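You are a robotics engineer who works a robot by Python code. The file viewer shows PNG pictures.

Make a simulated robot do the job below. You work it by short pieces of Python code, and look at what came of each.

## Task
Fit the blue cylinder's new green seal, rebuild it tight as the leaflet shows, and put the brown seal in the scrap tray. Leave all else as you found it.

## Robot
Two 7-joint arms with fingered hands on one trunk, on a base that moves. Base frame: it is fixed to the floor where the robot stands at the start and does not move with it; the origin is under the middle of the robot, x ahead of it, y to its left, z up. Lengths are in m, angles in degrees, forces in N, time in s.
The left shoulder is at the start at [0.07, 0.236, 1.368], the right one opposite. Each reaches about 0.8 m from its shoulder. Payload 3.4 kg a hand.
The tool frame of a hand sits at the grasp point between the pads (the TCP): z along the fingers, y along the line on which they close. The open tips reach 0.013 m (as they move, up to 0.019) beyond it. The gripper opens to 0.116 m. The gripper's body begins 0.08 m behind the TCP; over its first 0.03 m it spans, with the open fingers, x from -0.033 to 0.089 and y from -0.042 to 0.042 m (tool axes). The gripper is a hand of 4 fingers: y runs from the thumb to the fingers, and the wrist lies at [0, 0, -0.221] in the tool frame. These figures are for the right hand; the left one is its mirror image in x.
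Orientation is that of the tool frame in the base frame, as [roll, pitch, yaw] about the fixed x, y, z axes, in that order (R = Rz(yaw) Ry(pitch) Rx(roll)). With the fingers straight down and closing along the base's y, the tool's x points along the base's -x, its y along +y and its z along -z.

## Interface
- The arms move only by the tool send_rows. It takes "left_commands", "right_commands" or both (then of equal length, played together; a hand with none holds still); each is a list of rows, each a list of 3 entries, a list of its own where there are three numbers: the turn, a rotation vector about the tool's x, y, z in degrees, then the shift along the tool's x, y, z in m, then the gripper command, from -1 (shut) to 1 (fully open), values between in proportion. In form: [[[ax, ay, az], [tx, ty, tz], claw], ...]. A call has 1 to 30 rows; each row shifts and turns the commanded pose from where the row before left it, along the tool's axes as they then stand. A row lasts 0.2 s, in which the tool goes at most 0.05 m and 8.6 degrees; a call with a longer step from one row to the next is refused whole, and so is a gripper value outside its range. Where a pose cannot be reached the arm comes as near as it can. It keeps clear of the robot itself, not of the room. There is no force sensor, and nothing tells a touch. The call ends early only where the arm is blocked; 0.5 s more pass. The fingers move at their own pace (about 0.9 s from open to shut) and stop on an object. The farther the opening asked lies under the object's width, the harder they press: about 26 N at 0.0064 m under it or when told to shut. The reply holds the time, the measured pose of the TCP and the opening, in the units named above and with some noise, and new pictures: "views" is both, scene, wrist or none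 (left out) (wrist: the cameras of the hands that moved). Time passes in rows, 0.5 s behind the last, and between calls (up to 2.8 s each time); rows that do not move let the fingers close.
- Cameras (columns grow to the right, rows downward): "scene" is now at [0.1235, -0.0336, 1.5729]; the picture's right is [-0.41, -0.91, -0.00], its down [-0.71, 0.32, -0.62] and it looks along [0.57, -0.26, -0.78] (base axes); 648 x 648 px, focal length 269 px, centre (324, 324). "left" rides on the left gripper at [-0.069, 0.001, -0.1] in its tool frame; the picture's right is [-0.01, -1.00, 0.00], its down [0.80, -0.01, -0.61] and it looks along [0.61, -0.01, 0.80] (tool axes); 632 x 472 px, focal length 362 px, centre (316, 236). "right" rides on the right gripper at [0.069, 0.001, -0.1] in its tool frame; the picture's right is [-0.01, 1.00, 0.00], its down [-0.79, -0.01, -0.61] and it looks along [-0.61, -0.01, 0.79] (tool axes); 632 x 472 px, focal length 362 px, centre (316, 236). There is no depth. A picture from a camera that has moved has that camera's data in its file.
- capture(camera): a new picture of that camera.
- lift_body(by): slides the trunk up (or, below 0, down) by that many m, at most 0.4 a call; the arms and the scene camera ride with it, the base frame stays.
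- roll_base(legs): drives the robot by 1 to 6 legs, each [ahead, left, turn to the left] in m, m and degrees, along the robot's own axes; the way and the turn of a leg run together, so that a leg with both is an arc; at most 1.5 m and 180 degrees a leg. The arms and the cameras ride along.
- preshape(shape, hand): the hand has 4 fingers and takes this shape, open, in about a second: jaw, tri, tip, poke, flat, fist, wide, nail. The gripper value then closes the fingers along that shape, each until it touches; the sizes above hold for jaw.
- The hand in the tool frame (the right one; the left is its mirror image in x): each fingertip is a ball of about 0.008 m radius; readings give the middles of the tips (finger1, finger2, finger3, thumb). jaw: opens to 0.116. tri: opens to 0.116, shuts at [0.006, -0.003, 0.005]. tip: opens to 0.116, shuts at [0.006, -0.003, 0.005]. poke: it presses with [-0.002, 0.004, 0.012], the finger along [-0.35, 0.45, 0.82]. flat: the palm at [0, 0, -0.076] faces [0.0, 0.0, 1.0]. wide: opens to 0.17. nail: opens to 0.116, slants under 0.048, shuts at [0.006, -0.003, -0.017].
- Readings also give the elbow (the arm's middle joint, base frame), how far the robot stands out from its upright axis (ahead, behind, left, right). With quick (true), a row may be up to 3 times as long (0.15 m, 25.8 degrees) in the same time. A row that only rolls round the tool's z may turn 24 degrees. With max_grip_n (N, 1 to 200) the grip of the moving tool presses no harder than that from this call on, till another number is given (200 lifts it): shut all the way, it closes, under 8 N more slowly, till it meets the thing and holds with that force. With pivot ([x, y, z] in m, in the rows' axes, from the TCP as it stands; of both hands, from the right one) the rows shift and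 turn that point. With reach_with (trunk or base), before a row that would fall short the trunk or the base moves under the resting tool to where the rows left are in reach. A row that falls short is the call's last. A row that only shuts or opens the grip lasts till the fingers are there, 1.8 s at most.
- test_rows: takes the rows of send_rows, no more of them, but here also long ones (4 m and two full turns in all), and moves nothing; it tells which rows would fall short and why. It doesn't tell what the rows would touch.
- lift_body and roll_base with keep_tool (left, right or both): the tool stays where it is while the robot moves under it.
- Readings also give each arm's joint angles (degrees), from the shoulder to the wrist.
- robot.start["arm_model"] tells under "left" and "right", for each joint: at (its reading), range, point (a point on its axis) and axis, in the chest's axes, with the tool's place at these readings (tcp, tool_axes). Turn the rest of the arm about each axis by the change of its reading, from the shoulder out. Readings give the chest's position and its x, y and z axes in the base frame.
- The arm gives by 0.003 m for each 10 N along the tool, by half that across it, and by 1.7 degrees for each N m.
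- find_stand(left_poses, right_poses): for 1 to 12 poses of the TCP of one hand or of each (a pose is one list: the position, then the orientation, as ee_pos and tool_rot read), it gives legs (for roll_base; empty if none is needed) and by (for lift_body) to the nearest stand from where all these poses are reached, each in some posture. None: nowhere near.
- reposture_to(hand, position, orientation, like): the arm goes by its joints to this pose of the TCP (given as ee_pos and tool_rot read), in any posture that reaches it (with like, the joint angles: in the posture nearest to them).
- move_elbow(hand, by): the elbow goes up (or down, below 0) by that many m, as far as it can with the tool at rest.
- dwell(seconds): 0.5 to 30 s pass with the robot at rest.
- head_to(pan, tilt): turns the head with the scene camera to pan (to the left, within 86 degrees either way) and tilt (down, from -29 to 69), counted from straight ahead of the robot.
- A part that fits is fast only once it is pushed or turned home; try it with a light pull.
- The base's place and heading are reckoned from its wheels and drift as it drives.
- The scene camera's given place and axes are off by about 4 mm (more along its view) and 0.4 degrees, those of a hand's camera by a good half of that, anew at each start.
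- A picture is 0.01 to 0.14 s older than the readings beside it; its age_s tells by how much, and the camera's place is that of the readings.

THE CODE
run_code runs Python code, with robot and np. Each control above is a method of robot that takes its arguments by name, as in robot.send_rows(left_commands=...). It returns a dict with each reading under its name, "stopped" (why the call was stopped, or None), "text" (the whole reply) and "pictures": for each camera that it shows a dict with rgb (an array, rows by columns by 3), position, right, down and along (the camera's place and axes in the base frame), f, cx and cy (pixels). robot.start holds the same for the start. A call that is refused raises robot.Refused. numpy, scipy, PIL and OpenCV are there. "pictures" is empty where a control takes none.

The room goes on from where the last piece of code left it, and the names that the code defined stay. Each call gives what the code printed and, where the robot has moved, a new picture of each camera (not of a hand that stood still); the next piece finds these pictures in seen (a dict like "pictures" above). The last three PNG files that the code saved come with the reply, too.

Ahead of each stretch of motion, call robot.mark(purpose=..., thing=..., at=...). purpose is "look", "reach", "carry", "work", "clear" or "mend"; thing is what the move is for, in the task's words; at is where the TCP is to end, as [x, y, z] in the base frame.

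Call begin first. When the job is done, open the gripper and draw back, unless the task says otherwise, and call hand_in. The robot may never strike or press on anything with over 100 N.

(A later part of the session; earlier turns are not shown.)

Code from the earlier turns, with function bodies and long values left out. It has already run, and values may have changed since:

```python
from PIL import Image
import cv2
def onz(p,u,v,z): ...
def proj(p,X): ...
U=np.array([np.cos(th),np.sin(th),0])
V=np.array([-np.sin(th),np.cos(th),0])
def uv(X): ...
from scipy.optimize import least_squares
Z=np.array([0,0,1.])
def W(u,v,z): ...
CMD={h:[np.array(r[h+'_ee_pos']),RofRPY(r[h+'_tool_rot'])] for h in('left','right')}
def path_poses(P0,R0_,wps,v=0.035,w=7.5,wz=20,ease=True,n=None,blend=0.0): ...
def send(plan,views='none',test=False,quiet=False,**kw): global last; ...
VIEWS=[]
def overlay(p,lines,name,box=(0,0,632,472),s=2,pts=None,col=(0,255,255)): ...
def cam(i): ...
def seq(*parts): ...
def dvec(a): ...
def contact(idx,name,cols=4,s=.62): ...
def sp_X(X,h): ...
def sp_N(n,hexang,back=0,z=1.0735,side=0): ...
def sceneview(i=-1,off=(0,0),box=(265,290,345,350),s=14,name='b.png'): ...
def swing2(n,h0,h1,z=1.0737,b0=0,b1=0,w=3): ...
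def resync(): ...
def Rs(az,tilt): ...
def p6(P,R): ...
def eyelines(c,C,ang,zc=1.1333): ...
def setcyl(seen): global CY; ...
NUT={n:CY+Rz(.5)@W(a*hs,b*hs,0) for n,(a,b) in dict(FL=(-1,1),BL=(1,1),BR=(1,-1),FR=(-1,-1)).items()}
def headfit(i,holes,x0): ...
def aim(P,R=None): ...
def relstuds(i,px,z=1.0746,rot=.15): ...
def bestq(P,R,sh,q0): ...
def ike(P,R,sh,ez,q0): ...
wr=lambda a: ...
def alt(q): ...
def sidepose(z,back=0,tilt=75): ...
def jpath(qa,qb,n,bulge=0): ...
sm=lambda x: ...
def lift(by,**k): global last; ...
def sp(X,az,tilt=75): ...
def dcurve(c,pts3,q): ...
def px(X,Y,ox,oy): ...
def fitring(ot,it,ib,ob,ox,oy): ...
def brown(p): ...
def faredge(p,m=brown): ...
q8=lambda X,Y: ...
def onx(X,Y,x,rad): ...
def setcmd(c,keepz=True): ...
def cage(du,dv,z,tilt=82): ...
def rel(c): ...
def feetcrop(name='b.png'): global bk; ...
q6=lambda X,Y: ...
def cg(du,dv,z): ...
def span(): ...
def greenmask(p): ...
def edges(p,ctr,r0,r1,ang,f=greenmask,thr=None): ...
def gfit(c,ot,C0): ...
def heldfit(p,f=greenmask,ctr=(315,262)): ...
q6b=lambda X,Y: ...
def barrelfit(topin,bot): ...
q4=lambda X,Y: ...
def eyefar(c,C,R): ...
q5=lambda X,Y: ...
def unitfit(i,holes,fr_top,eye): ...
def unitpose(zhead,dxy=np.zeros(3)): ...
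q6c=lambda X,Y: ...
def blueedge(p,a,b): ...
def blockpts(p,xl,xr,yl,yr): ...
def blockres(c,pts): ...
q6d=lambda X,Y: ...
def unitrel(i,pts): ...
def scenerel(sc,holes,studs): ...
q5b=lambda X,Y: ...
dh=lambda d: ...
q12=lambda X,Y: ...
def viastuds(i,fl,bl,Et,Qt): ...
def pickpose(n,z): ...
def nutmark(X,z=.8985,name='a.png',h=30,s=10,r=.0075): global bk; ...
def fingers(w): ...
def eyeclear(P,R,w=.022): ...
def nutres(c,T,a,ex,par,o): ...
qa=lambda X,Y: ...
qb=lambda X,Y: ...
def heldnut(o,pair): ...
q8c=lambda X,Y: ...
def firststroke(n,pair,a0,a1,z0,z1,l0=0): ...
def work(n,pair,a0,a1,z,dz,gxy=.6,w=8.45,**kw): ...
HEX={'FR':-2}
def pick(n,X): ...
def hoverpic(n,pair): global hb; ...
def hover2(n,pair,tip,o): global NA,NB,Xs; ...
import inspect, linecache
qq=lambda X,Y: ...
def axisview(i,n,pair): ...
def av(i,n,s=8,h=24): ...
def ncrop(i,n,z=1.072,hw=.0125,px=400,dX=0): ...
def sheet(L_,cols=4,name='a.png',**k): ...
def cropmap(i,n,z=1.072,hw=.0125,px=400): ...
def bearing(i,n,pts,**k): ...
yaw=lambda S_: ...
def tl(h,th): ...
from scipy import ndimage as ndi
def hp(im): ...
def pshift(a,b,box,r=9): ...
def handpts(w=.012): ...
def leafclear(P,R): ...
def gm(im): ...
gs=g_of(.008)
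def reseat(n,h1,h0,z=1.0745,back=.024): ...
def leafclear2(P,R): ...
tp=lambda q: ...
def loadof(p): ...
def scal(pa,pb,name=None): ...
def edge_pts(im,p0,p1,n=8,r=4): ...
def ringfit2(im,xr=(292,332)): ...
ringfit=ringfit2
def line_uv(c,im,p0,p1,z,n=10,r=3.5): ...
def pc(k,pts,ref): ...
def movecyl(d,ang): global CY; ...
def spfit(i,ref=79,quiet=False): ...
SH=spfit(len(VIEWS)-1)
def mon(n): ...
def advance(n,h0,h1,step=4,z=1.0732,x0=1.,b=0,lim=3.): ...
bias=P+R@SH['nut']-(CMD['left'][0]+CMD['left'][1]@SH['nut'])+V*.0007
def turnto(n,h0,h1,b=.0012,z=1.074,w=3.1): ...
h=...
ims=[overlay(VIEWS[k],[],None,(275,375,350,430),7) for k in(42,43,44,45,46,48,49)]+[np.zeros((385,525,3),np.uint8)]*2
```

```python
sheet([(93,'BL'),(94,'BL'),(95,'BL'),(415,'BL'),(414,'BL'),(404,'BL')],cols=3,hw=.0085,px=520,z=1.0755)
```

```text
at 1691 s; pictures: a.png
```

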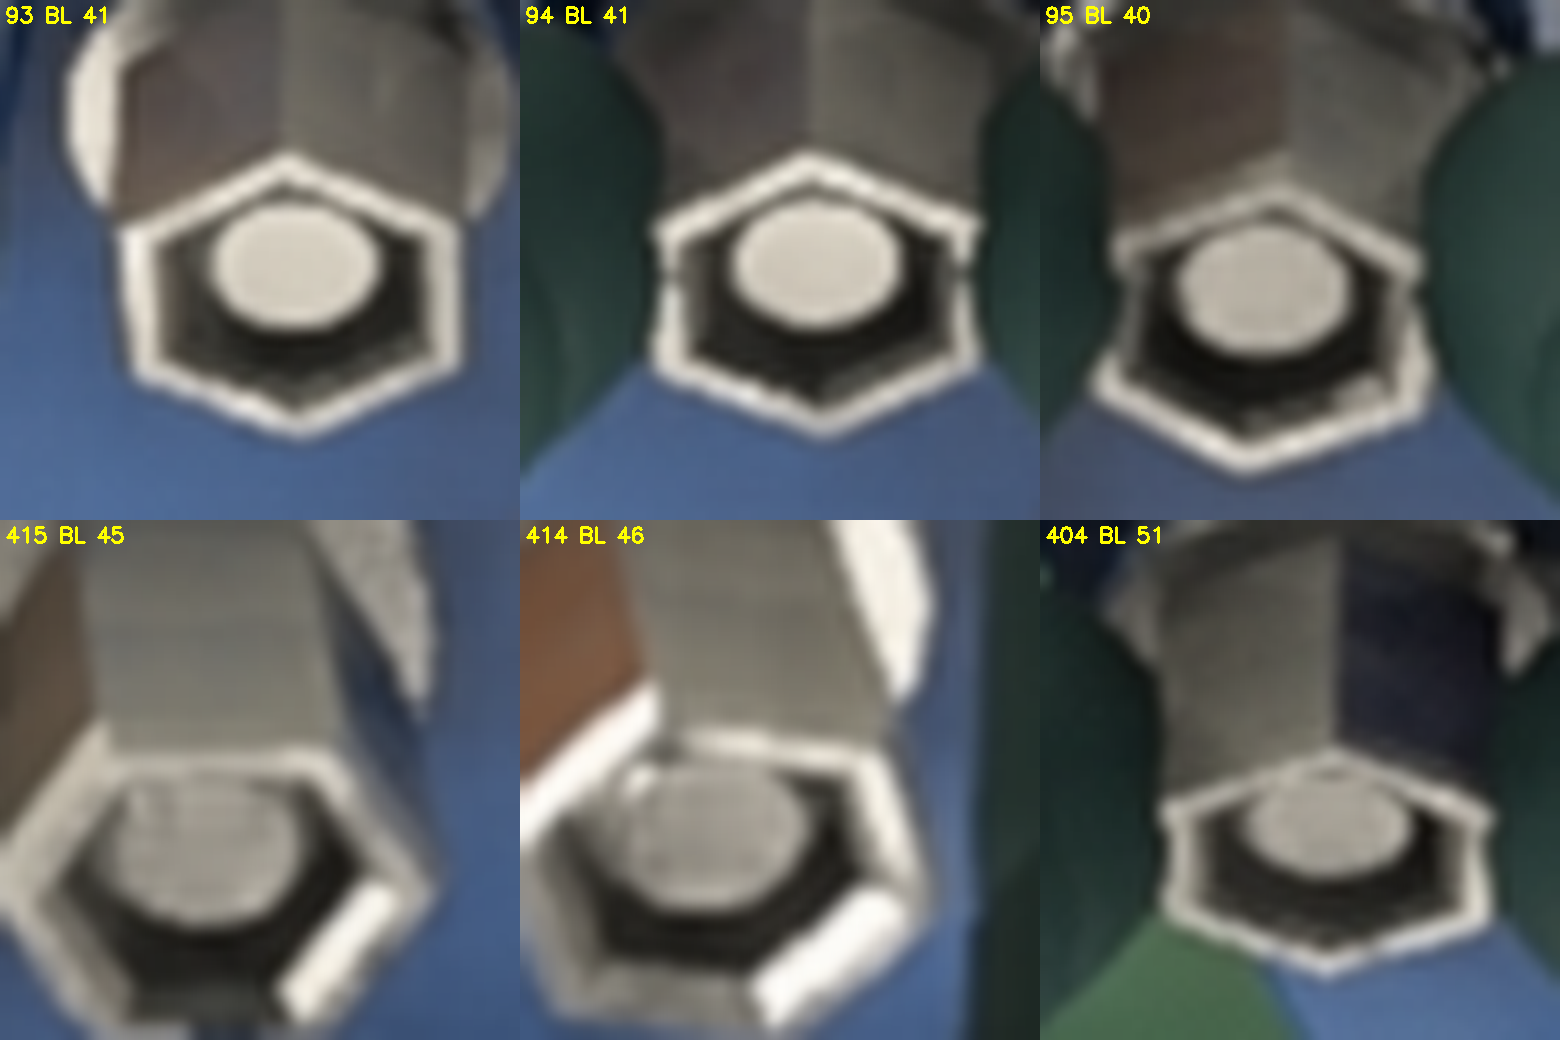

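```python
from scipy.optimize import minimize
def depthfit(i,n,ret=False,rt=None):
    VIEWS[i].setdefault('load',20); c=cam(i); g=VIEWS[i]['rgb'].astype(float).min(2); gs_=ndi.spline_filter(g); z=1.0755
    samp=lambda X:ndi.map_coordinates(gs_,(proj(c,X)[:,::-1]-.5).T,order=3,prefilter=False)
    t=np.linspace(.15,.85,8)
    def hexp(x,r):
        k=np.radians(x[2]+np.arange(7)*60); Cn=np.outer(np.cos(k),U)+np.outer(np.sin(k),V); E=(Cn[:-1,None]*(1-t)[None,:,None]+Cn[1:,None]*t[None,:,None]).reshape(-1,3)
        return NUT[n]*[1,1,0]+W(x[0]/1e3,x[1]/1e3,z)+E*r/1e3
    sc=lambda x:-(np.log(np.maximum(samp(hexp(x,x[3])),8))-.5*np.log(np.maximum(samp(hexp(x,x[3]-1.3)),8))-.5*np.log(np.maximum(samp(hexp(x,x[3]+1.3)),8))).mean()
    x0=min(([a,b,k,6.7] for a in np.arange(-6,4.1,.7) for b in np.arange(-4,4.1,.7) for k in range(0,60,10)),key=sc)
    x=minimize(sc,x0,method='Nelder-Mead',options=dict(initial_simplex=np.vstack([x0,x0+np.diag([.4,.4,4,.2])]))).x
    C=NUT[n]*[1,1,0]+W(x[0]/1e3,x[1]/1e3,z); o=c['P']+c['R']@np.array([-.069,0,-.1]); a0=np.arctan2((C-o)@V,(C-o)@U); a=a0+np.radians(np.arange(-110,111,8)); E=np.outer(np.cos(a),U)+np.outer(np.sin(a),V); side=np.cross(Z,U*np.cos(a0)+V*np.sin(a0))
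    tp=lambda y,dr:C-Z*y[0]/1e3+side*y[2]/1e3+E*((rt or y[1])+dr)/1e3
    st=lambda y:-(samp(tp(y,-.3))-samp(tp(y,.3))).mean()
    y0=min(([d,3.1,0] for d in np.arange(.5,5,.2)),key=st); y=minimize(st,y0,method='Nelder-Mead',options=dict(initial_simplex=np.vstack([y0,y0+np.eye(3)*.15]))).x
    print(i,n,'ang',round(np.degrees(np.arccos((o-C)[2]/np.linalg.norm(o-C)))),'centre',uv(C)[:2].round(4),'bearing',round(x[2]%60,1),'r',round(x[3],2),'depth',round(y[0],2),'tip r',round(rt or y[1],2),'side',round(y[2],2),'score',round(-sc(x),2))
    return x,y
for i in(92,93,94,95,96,97,98,99,396,398,400,402,404,414,415): depthfit(i,'BL',rt=3.1)
for i,n in((93,'FL'),(24,'FL'),(95,'BR'),(404,'FL'),(381,'BR'),(380,'BR'),(349,'FR'),(348,'FR')): depthfit(i,n,rt=3.1)
```

```text
92 BL ang 35 centre [ 0.7014 -0.4269] bearing 15.3 r 6.27 depth 1.82 tip r 3.1 side 0.02 score 0.91
93 BL ang 42 centre [ 0.7023 -0.4275] bearing 14.2 r 6.28 depth 1.89 tip r 3.1 side 0.08 score 0.93
94 BL ang 42 centre [ 0.7022 -0.4274] bearing 14.5 r 6.15 depth 1.83 tip r 3.1 side 0.04 score 1.01
95 BL ang 42 centre [ 0.702 -0.429] bearing 11.8 r 6.2 depth 2.15 tip r 3.1 side -0.2 score 0.7
96 BL ang 41 centre [ 0.7001 -0.4265] bearing 14.1 r 6.39 depth 2.1 tip r 3.1 side -0.03 score 0.84
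97 BL ang 41 centre [ 0.7002 -0.4263] bearing 14.3 r 6.36 depth 2.11 tip r 3.1 side 0.02 score 0.89
98 BL ang 41 centre [ 0.701  -0.4272] bearing 25.8 r 6.76 depth 1.06 tip r 3.1 side 1.18 score 0.36
99 BL ang 42 centre [ 0.7011 -0.4273] bearing 17.7 r 6.36 depth 2.31 tip r 3.1 side 0.0 score 0.82
396 BL ang 53 centre [ 0.6983 -0.4257] bearing 47.6 r 6.37 depth 2.85 tip r 3.1 side -0.1 score 0.9
398 BL ang 53 centre [ 0.6983 -0.4258] bearing 46.8 r 6.3 depth 2.41 tip r 3.1 side 0.09 score 0.89
400 BL ang 53 centre [ 0.6988 -0.4251] bearing 56.8 r 6.36 depth 1.99 tip r 3.1 side 0.08 score 0.9
402 BL ang 53 centre [ 0.6986 -0.4254] bearing 54.4 r 6.3 depth 1.79 tip r 3.1 side 0.23 score 0.91
404 BL ang 53 centre [ 0.6989 -0.4254] bearing 40.6 r 6.24 depth 1.76 tip r 3.1 side -0.01 score 0.86
414 BL ang 47 centre [ 0.7006 -0.4252] bearing 48.5 r 6.08 depth 0.61 tip r 3.1 side 0.19 score 0.6
415 BL ang 46 centre [ 0.6997 -0.4251] bearing 47.8 r 6.13 depth 0.83 tip r 3.1 side 0.45 score 0.53
93 FL ang 55 centre [ 0.6445 -0.4275] bearing 21.3 r 6.32 depth 1.76 tip r 3.1 side 0.02 score 0.52
24 FL ang 61 centre [ 0.6441 -0.4263] bearing 33.2 r 6.22 depth 1.61 tip r 3.1 side -0.03 score 0.49
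95 BR ang 55 centre [ 0.7018 -0.4872] bearing 15.4 r 6.11 depth 1.59 tip r 3.1 side 0.04 score 0.47
404 FL ang 63 centre [ 0.6393 -0.4258] bearing 24.1 r 6.49 depth 2.35 tip r 3.1 side -0.16 score 0.42
381 BR ang 53 centre [ 0.7008 -0.4846] bearing 57.1 r 6.12 depth 1.79 tip r 3.1 side 0.04 score 0.4
380 BR ang 51 centre [ 0.7007 -0.4857] bearing 58.1 r 6.11 depth 1.7 tip r 3.1 side 0.12 score 0.44
349 FR ang 53 centre [ 0.6429 -0.4858] bearing 35.7 r 6.31 depth 1.14 tip r 3.1 side -0.11 score 0.3
348 FR ang 52 centre [ 0.6427 -0.4858] bearing 35.7 r 6.28 depth 1.37 tip r 3.1 side -0.21 score 0.41
at 1691 s; pictures: none, as the robot has not moved
```

```python
import os
print(sorted(f for f in os.listdir('.') if not f.startswith('.'))[:60])
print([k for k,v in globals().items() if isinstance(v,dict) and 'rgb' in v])
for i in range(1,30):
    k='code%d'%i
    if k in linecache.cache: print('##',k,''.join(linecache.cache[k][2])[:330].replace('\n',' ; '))
```

```text
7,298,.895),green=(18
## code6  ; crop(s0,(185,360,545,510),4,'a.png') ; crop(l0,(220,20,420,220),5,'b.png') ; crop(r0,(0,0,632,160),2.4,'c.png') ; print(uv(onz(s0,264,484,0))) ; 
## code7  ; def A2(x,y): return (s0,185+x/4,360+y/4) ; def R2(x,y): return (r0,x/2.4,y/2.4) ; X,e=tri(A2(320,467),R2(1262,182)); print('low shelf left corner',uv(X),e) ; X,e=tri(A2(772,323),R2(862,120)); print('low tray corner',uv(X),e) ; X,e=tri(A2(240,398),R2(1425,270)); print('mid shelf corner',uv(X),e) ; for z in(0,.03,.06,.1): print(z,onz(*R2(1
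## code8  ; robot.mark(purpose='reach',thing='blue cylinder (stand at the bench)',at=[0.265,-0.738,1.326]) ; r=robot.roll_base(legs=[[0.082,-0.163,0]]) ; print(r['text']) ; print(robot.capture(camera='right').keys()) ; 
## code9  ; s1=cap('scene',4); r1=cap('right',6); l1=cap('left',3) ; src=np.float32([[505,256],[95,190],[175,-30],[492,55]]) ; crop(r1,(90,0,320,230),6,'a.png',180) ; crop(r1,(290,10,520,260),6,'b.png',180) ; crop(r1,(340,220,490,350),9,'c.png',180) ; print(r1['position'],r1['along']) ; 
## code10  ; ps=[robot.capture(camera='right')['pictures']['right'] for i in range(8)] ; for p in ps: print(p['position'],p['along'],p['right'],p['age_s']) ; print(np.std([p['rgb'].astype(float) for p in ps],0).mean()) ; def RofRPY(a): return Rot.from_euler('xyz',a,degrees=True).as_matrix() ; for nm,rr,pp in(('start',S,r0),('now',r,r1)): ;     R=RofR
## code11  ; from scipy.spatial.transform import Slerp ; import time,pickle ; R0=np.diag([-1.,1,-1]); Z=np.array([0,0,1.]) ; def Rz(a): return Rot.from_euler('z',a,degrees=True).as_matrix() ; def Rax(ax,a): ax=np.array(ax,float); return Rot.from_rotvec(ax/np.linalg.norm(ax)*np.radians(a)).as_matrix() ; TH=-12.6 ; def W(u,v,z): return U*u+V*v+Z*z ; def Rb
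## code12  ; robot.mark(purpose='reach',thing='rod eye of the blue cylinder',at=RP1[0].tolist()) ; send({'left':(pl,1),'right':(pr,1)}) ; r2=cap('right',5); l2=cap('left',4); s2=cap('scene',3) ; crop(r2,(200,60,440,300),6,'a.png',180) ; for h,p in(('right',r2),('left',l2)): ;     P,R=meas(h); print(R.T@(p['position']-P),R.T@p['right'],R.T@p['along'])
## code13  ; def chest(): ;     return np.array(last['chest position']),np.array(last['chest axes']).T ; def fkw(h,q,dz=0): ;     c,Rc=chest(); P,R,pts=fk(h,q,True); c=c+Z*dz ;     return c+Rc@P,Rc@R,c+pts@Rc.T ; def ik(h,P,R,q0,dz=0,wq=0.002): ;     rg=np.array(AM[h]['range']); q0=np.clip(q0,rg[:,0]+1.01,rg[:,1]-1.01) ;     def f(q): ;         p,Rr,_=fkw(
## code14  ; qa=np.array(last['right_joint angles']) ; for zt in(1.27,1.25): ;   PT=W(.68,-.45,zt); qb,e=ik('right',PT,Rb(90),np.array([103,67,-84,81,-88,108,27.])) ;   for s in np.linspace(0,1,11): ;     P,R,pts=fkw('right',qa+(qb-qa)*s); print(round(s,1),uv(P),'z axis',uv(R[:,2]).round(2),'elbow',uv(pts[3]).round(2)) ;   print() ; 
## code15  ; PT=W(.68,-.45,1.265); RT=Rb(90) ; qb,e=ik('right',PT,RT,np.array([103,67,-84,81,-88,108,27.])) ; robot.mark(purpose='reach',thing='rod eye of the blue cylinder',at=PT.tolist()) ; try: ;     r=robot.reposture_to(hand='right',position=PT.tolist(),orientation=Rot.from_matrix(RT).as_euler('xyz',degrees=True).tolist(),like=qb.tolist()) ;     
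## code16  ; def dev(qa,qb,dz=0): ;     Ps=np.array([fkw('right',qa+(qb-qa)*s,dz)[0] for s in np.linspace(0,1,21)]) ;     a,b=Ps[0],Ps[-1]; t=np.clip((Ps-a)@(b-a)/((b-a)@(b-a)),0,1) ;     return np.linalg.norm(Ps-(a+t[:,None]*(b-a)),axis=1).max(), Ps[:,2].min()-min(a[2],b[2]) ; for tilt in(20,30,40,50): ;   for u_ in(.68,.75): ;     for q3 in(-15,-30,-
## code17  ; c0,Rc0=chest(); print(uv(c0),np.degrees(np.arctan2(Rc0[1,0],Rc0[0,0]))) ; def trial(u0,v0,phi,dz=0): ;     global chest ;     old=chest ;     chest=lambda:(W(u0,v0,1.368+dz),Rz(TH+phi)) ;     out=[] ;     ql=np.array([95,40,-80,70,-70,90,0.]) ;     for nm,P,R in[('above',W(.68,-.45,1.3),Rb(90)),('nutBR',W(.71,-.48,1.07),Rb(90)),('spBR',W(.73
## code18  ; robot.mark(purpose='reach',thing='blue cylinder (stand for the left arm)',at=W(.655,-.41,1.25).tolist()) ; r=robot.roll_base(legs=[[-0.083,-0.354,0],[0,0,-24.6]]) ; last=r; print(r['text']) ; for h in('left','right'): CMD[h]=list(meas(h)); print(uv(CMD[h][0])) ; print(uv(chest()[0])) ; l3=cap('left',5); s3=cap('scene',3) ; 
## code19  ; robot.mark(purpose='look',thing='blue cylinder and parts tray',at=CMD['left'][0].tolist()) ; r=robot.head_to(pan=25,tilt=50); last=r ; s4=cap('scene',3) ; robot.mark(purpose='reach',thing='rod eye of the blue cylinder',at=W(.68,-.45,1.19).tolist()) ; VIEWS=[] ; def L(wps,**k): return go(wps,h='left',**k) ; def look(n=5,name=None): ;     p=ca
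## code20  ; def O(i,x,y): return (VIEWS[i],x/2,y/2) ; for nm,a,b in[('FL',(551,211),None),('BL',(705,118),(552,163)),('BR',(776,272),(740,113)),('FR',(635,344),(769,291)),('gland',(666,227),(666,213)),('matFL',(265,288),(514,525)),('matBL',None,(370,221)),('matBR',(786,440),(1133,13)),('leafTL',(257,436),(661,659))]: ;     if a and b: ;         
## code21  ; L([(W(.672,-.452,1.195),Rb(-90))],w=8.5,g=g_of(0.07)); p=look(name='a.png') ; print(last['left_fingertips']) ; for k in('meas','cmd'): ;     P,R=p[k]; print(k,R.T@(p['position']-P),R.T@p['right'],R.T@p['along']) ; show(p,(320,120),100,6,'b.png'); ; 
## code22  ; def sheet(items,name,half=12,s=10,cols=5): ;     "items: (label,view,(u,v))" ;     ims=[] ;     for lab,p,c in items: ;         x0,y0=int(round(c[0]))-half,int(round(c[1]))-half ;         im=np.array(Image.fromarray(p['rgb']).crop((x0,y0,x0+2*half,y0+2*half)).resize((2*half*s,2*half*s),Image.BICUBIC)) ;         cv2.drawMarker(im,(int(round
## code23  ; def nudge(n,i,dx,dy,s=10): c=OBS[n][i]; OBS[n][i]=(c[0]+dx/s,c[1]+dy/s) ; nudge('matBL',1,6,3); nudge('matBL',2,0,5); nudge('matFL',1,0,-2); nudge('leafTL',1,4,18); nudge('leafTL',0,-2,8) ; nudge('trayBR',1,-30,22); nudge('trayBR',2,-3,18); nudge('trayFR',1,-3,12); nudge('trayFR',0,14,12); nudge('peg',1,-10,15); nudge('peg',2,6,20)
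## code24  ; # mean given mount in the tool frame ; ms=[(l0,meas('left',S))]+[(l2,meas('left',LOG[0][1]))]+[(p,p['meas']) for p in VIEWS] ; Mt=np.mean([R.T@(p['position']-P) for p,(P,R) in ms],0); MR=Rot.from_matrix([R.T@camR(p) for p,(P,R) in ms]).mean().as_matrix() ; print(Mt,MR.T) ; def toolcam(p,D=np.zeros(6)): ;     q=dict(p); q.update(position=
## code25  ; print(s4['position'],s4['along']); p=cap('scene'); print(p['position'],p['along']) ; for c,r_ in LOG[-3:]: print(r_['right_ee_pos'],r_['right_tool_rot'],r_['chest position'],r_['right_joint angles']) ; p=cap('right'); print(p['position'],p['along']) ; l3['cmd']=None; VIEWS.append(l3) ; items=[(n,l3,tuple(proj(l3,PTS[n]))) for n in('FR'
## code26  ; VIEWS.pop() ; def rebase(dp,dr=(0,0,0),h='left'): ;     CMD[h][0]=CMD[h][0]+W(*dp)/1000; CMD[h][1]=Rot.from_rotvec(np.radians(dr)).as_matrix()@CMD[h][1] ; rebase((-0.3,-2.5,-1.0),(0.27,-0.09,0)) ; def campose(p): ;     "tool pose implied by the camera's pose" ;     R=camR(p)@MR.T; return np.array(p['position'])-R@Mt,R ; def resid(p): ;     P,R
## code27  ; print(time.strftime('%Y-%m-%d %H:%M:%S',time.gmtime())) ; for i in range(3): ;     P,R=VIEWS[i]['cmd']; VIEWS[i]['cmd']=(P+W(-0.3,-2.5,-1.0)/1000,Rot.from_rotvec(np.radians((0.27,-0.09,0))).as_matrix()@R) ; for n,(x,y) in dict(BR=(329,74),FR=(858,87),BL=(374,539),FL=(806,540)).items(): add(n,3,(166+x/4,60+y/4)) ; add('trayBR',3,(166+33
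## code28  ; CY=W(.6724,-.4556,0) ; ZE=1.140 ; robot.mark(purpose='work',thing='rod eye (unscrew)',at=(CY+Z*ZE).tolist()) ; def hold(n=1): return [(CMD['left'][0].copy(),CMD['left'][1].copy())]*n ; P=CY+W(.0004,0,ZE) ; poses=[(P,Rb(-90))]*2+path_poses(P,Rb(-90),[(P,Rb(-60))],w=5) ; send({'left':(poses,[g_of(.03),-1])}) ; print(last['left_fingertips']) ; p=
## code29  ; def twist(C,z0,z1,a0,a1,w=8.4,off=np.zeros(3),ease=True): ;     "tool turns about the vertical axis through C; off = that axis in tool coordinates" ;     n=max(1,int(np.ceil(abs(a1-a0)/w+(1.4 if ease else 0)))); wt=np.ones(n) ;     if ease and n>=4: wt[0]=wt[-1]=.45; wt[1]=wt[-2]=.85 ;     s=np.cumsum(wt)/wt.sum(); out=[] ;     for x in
at 1691 s; pictures: none, as the robot has not moved
```

```python
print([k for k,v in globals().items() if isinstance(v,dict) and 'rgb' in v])
def rect_leaf(p,ppm=3600):
    vs=np.arange(-.415,-.845,-1/ppm); ts=np.arange(-.005,.31,1/ppm); d=np.array([-.149,-.266]); d/=np.linalg.norm(d)
    X=(.549+ts*d[0])[:,None,None]*U+vs[None,:,None]*V+(1.147+ts*d[1])[:,None,None]*Z
    q=proj(p,X.reshape(-1,3)).reshape(len(ts),len(vs),2).astype(np.float32)-.5; return cv2.remap(p['rgb'].astype(np.uint8),q[...,0],q[...,1],cv2.INTER_LANCZOS4)
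for nm,f in(('r1','a.png'),('r2','b.png')):
    try: Image.fromarray(rect_leaf(globals()[nm])).save(f)
    except Exception as e: print(nm,e)
```

```text
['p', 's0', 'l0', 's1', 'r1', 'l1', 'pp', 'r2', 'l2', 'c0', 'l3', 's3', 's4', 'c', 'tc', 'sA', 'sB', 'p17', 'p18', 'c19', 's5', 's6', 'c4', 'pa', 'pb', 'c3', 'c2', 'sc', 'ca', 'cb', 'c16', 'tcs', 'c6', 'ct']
at 1691 s; pictures: a.png, b.png
```

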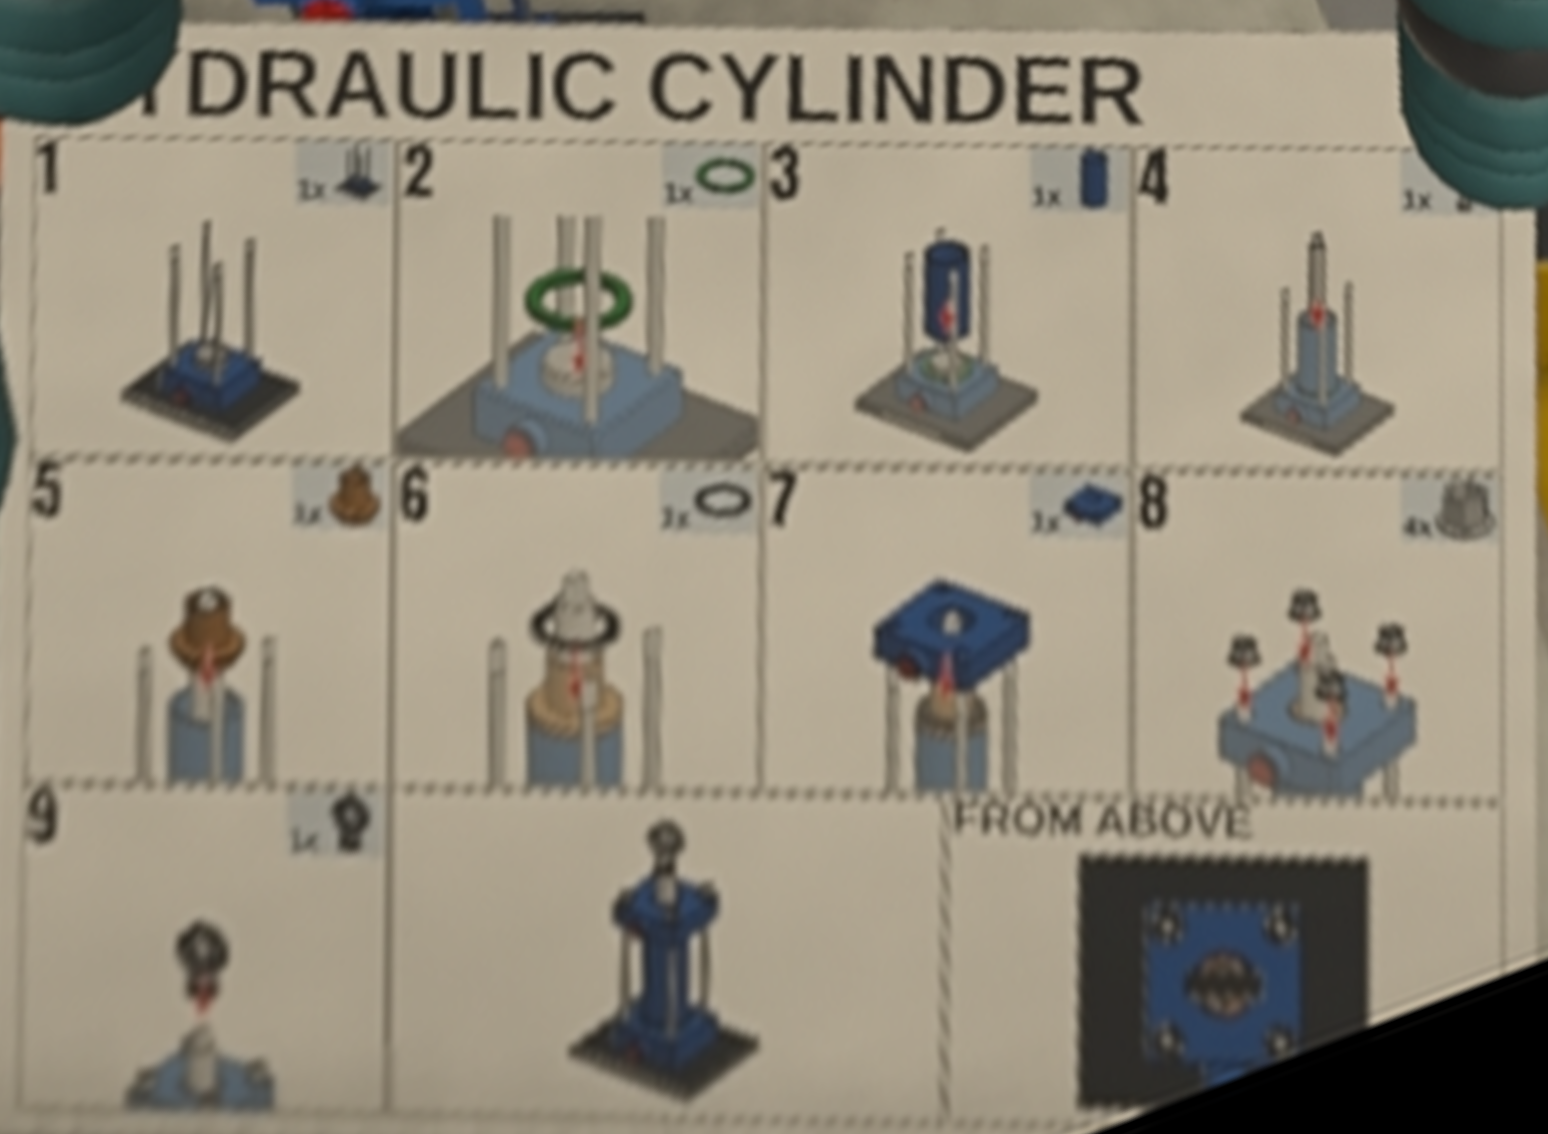

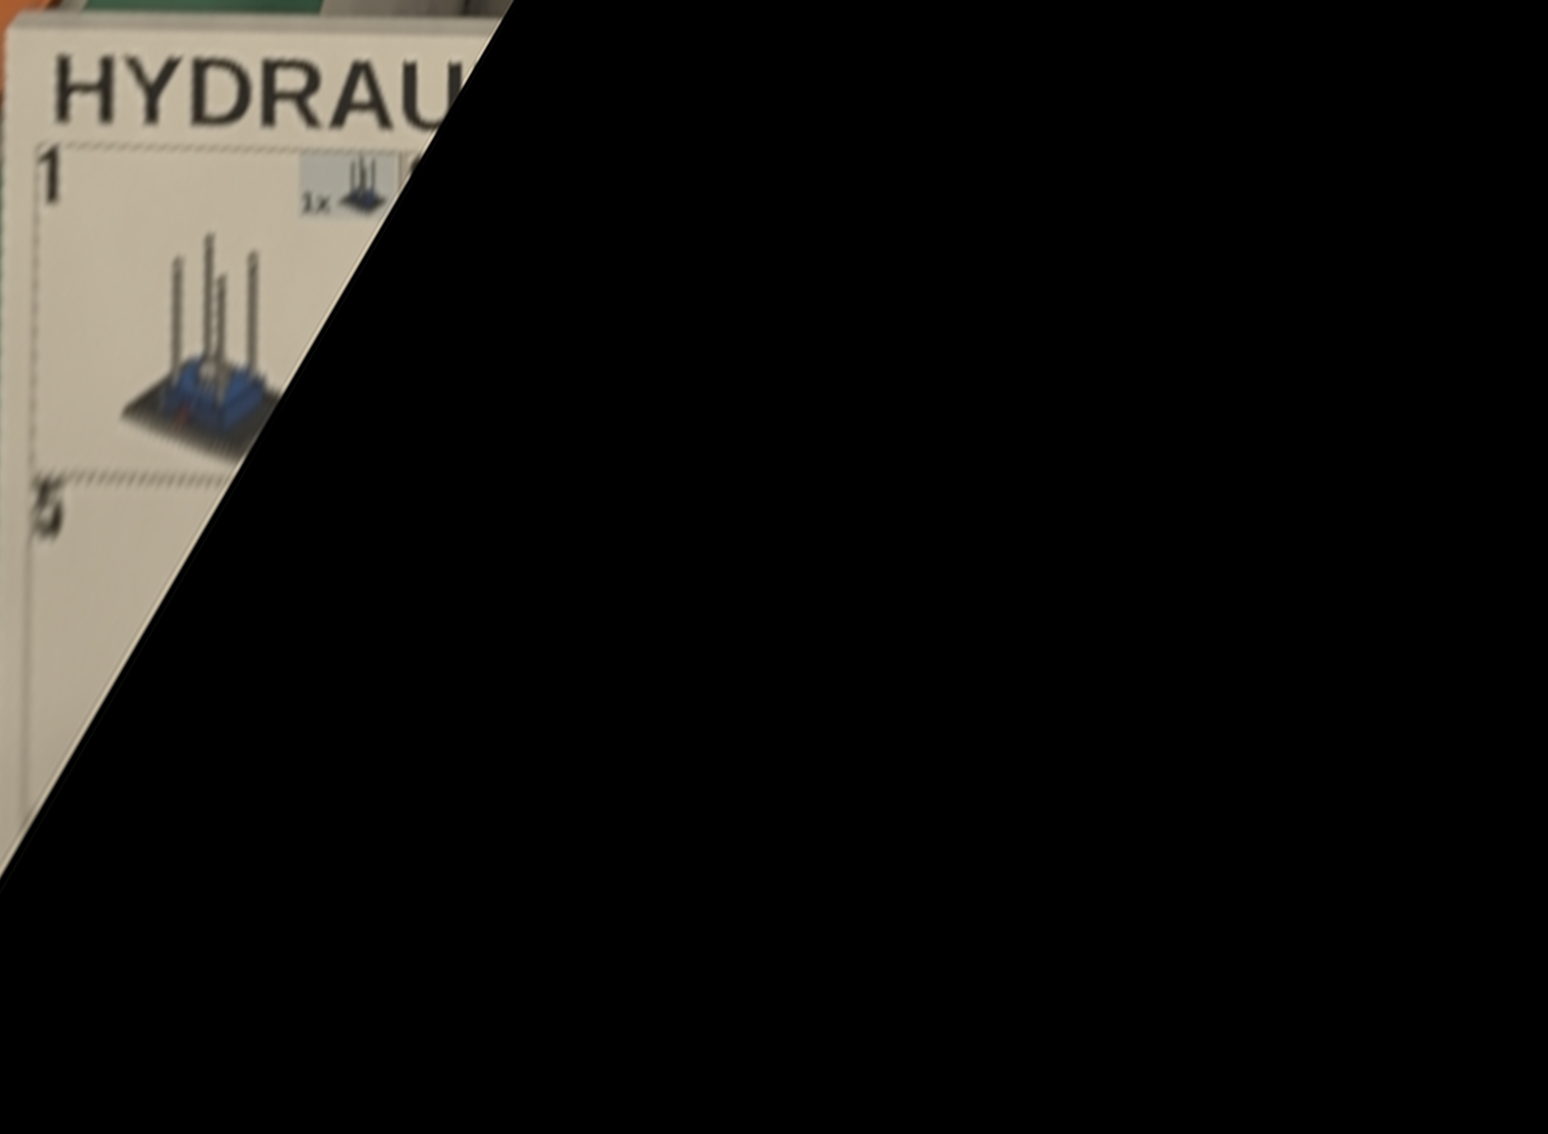

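```python
def bear2(i,pts,box,s):
    VIEWS[i].setdefault('load',20); c=cam(i); Q=np.array([uv(onz(c,box[0]+x/s,box[1]+y/s,1.0755))[:2] for x,y in pts])
    def res(x):
        a=np.arctan2(Q[:,1]-x[1],Q[:,0]-x[0]); kk=np.round((a-x[2])/(np.pi/3)); t=x[2]+kk*np.pi/3
        return ((Q-x[:2]-x[3]*np.c_[np.cos(t),np.sin(t)])*1000).ravel()
    m=Q.mean(0); r_=least_squares(res,[m[0],m[1],np.arctan2(*(Q[0]-m)[::-1]),.0075],x_scale=[1e-3,1e-3,.1,1e-3]); print(i,r_.x[:2].round(4),round(np.degrees(r_.x[2])%60,1),round(r_.x[3]*1000,1))
ims=[np.clip(255*(overlay(VIEWS[k],[],None,(285,395,325,425),13)/255.)**.8,0,255).astype(np.uint8) for k in(43,44,45,46,48,49)]
Image.fromarray(np.vstack([np.hstack(ims[i:i+3]) for i in(0,3)])).save('a.png')
for k in(83,84,85,86,87,88,89): print(k,(ringfit(VIEWS[k]['rgb'])-[314.7,164.6,25.3]).round(1))
N_=dict(NUT); NUT['FL']=W(.6435,-.4265,0)
for k in(42,43,44,45,46): depthfit(k,'FL',rt=3.1)
NUT.update(N_)
```

```text
83 [ 1.1 -1.6  0.7]
84 [ 9.4 -2.2  0.4]
85 [ 3.6 -3.6  0.7]
86 [ 3.5 -1.6  0.6]
87 [ 6.1 -0.9  0.8]
88 [ 4.  -0.5  0.6]
89 [ 2.8 -0.1  0.3]
42 FL ang 65 centre [ 0.6441 -0.4262] bearing 30.4 r 6.22 depth 1.54 tip r 3.1 side 0.1 score 0.34
43 FL ang 63 centre [ 0.6427 -0.4277] bearing 32.1 r 6.24 depth 1.45 tip r 3.1 side 0.06 score 0.36
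44 FL ang 63 centre [ 0.6435 -0.4271] bearing 39.2 r 6.01 depth 0.79 tip r 3.1 side 0.3 score 0.26
45 FL ang 63 centre [ 0.6431 -0.4265] bearing 7.4 r 6.39 depth 1.67 tip r 3.1 side 0.22 score 0.27
46 FL ang 63 centre [ 0.645  -0.4279] bearing 21.7 r 6.33 depth 0.97 tip r 3.1 side -0.69 score 0.21
at 1691 s; pictures: a.png
```

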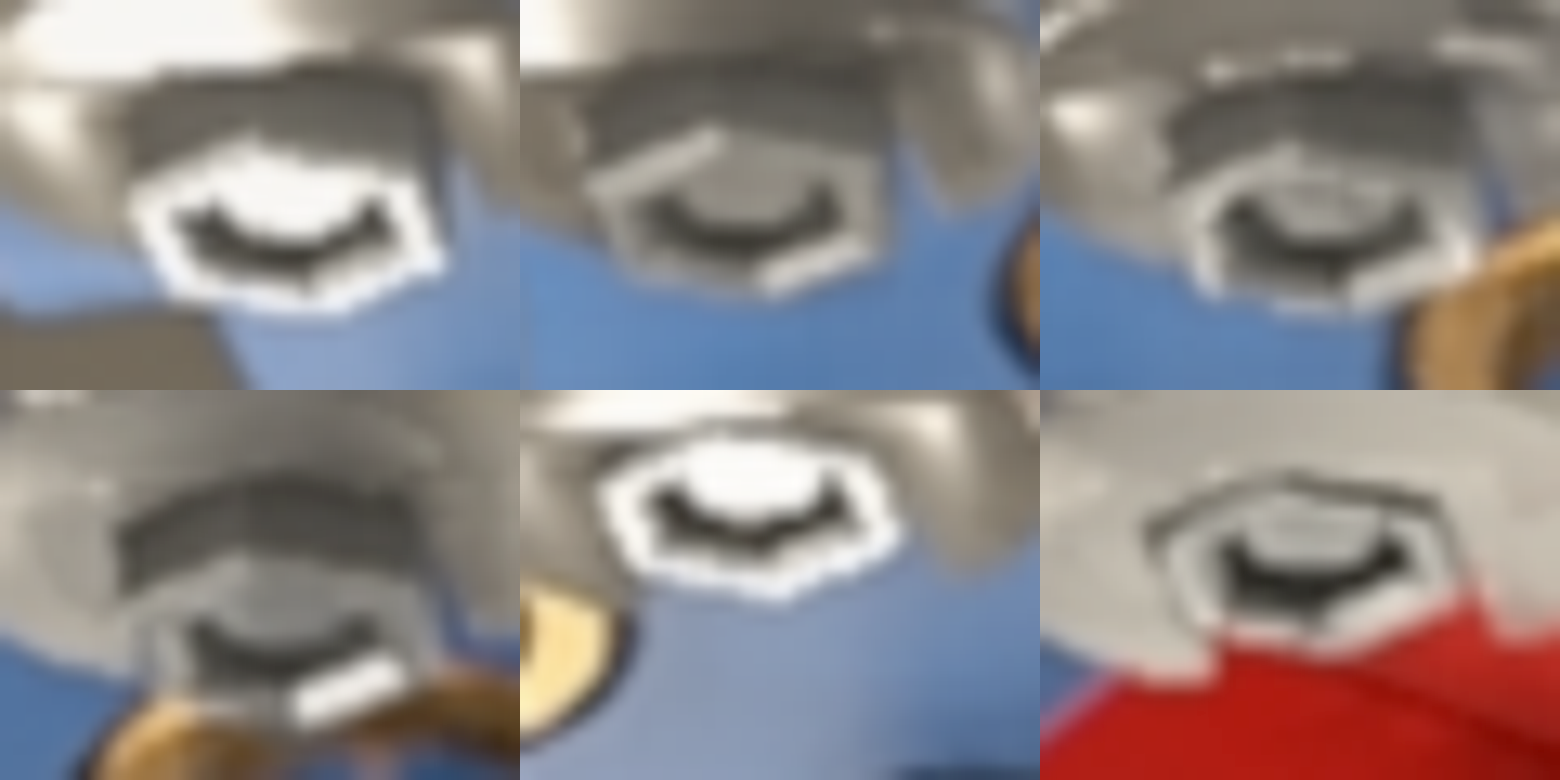

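```python
movecyl(W(.0015,-.0003,0),-.7)
h=99.5
for h2 in(86,78,73,70):
    p=turnto('BL',h,h2,b=.0012); h=h2
    if p['S']['px'][0]<-5: break
```

```text
{'FL': [0.6467, -0.424], 'BL': [0.7055, -0.4267], 'BR': [0.7029, -0.4843], 'FR': [0.6447, -0.4816]} -1.92
view 444
  cmd 86.0 jaw 86.9 lag [ 0.5  0.7 -0.8] seat-nut [   2.1   -0.2 1072. ] ring px [ 0.9 -8.7] tips [ 14.6   4.7  -4.8 -12.3] tilt [ 2.7 -0.6]
view 445
  cmd 78.0 jaw 79.1 lag [0.5 1.2 0.4] seat-nut [   2.2    0.  1072.9] ring px [-0.2 -9.1] tips [ 14.6   4.7  -4.8 -12.3] tilt [ 2.8 -0.4]
view 446
  cmd 73.0 jaw 73.7 lag [-0.3  0.1 -1.3] seat-nut [   1.8   -1.5 1071.7] ring px [ -0.2 -10.3] tips [ 14.6   4.7  -4.8 -12.2] tilt [ 3.  -0.1]
view 447
  cmd 70.0 jaw 71.3 lag [ 0.2  1.6 -0.7] seat-nut [   2.3   -0.1 1071.9] ring px [ -0.4 -10.4] tips [ 14.6   4.7  -4.8 -12.2] tilt [3.1 0. ]
at 1696 s; pictures: scene, left
```

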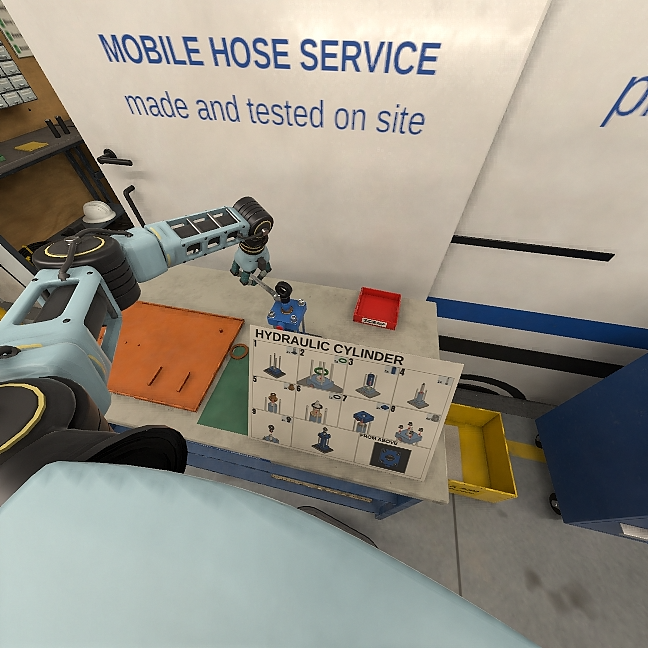

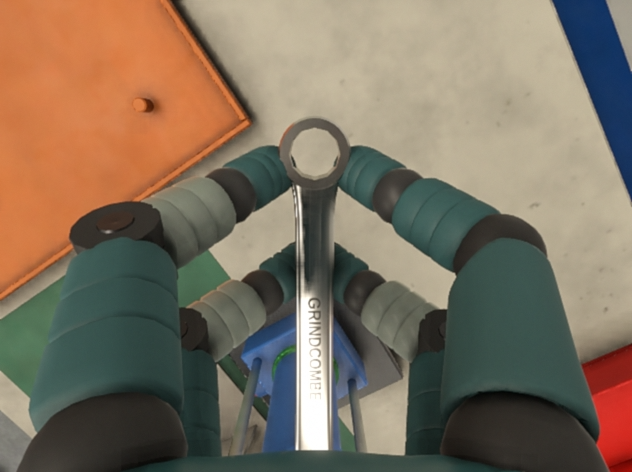

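```python
for h2 in(68,66,64,62,60):
    p=turnto('BL',h,h2,b=.0016); h=h2
    if p['S']['px'][0]<-6.5 or p['lag']>4.5: break
```

```text
view 448
  cmd 68.0 jaw 70.3 lag [-0.8  3.3  0. ] seat-nut [   1.5   -0.1 1071.7] ring px [-3.2 -8.7] tips [ 14.6   4.7  -4.8 -12.2] tilt [1.7 0.3]
view 449
  cmd 66.0 jaw 69.7 lag [-1.1  5.1 -0.7] seat-nut [   1.6   -0.8 1072.4] ring px [-9.3 -9.4] tips [ 16.5   6.4  -4.4 -10.5] tilt [0.5 0.9]
at 1699 s; pictures: scene, left
```

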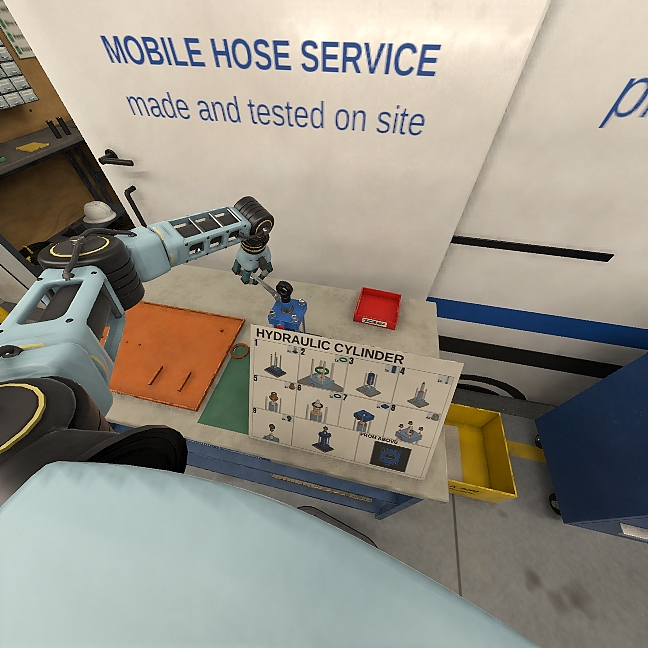

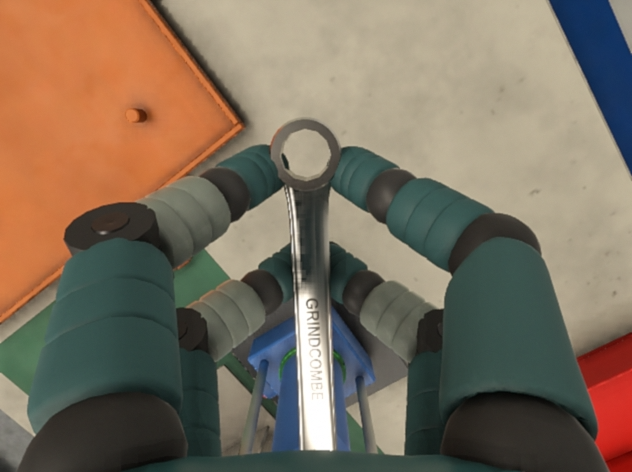

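```python
send(seq((swing2('BL',66,71.5,z=1.074,b0=.0016,b1=.0016,w=3.5),gs)),quiet=True); p=mon('BL'); HEX['BL']=72
print(HEX,[eyeclear(*sp_N('BR',a),.012) for a in(54,30,0,-30)])
P0,R0c=CMD['left']; a=path_poses(P0,R0c,[(P0+dvec(72)*.023+Z*.002,R0c)],n=3,ease=False)
hb_=HEX['BR']
b=path_poses(*a[-1],[sp_X(W(.733,-.415,1.081)-bias,50),sp_X(W(.735,-.447,1.079)-bias,43),sp_N('BR',hb_,.026,1.0745)],v=.016,blend=.7)
print([uv(P+R@SH['nut']+bias).round(3).tolist() for P,R in a+b])
t=send(seq((a+b+[sp_N('BR',hb_,0)]+swing2('BR',hb_,-30,w=6.5),gs)),test=True)
```

```text
view 450
  cmd 71.5 jaw 72.0 lag [-0.4 -0.3 -0.6] seat-nut [   1.7    0.4 1073.4] ring px [ 0.3 -9.6] tips [ 15.2   6.4  -4.4 -14. ] tilt [ 3.  -0.6]
{'FR': 29.900000000000002, 'FL': 44.3, 'BR': 54.9, 'BL': 72} [47.0, 66.2, 81.9, 83.4]
[[0.708, -0.418, 1.075], [0.711, -0.411, 1.075], [0.713, -0.403, 1.076], [0.716, -0.405, 1.077], [0.723, -0.409, 1.078], [0.73, -0.414, 1.08], [0.733, -0.422, 1.081], [0.734, -0.432, 1.08], [0.734, -0.442, 1.079], [0.73, -0.451, 1.078], [0.722, -0.459, 1.076], [0.718, -0.463, 1.074]]
every row is in reach
left fingertips at the last pose, as now bent (base frame): [[0.676, -0.74, 1.065], [0.649, -0.714, 1.055], [0.641, -0.719, 1.055], [0.652, -0.755, 1.064]]
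at 1700 s; pictures: scene, left
```

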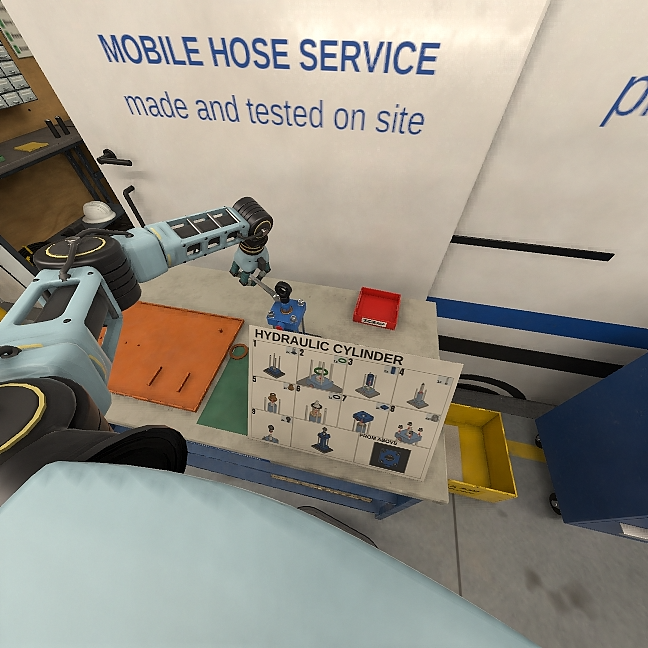

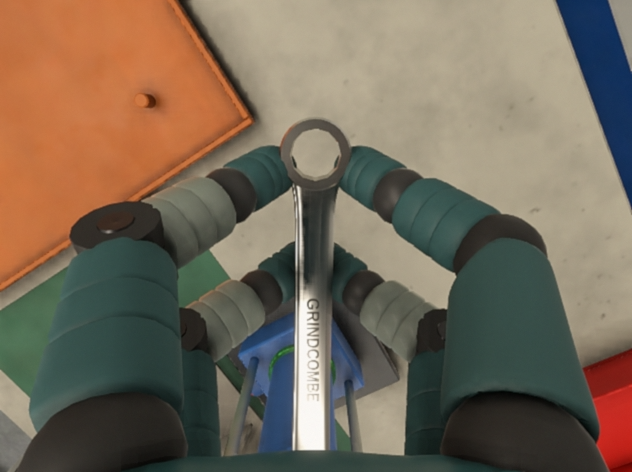

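```python
robot.mark(purpose='reach',thing='back-right flange nut, with the spanner',at=[float(x) for x in sp_N('BR',hb_)[0]])
send(seq((a+b+b[-1:],gs)),quiet=True); p=mon('BR'); SH=spfit(len(VIEWS)-1); sceneview(off=(-.9,-3.55),box=(268,280,318,325),s=20,name='a.png'); Image.fromarray(p['rgb'][300:,200:470]).resize((1080,688),Image.LANCZOS).save('b.png')
```

```text
view 451
  cmd 54.9 jaw 56.9 lag [ 0.6 -0.6 -2. ] seat-nut [  26.3    7.  1072.7] ring px [ 2.3 -9.2] tips [ 12.6   6.4  -4.4 -14.1] tilt [ 3.2 -0.9]
451 [('GR', [1.2, -6.8], 0.81), ('IN', [0.9, -6.5], 0.67), ('CO', [1.0, -6.1], 0.69), ('BE', [0.6, -5.3], 0.63)] ring [ 2.3  -9.23  0.44] rot [0.   0.27 0.29] seat [115.8  -0.6 -52.1]
jaw seat [ 0.7186 -0.4621  1.0727]
at 1703 s; pictures: scene, left, a.png, b.png
```

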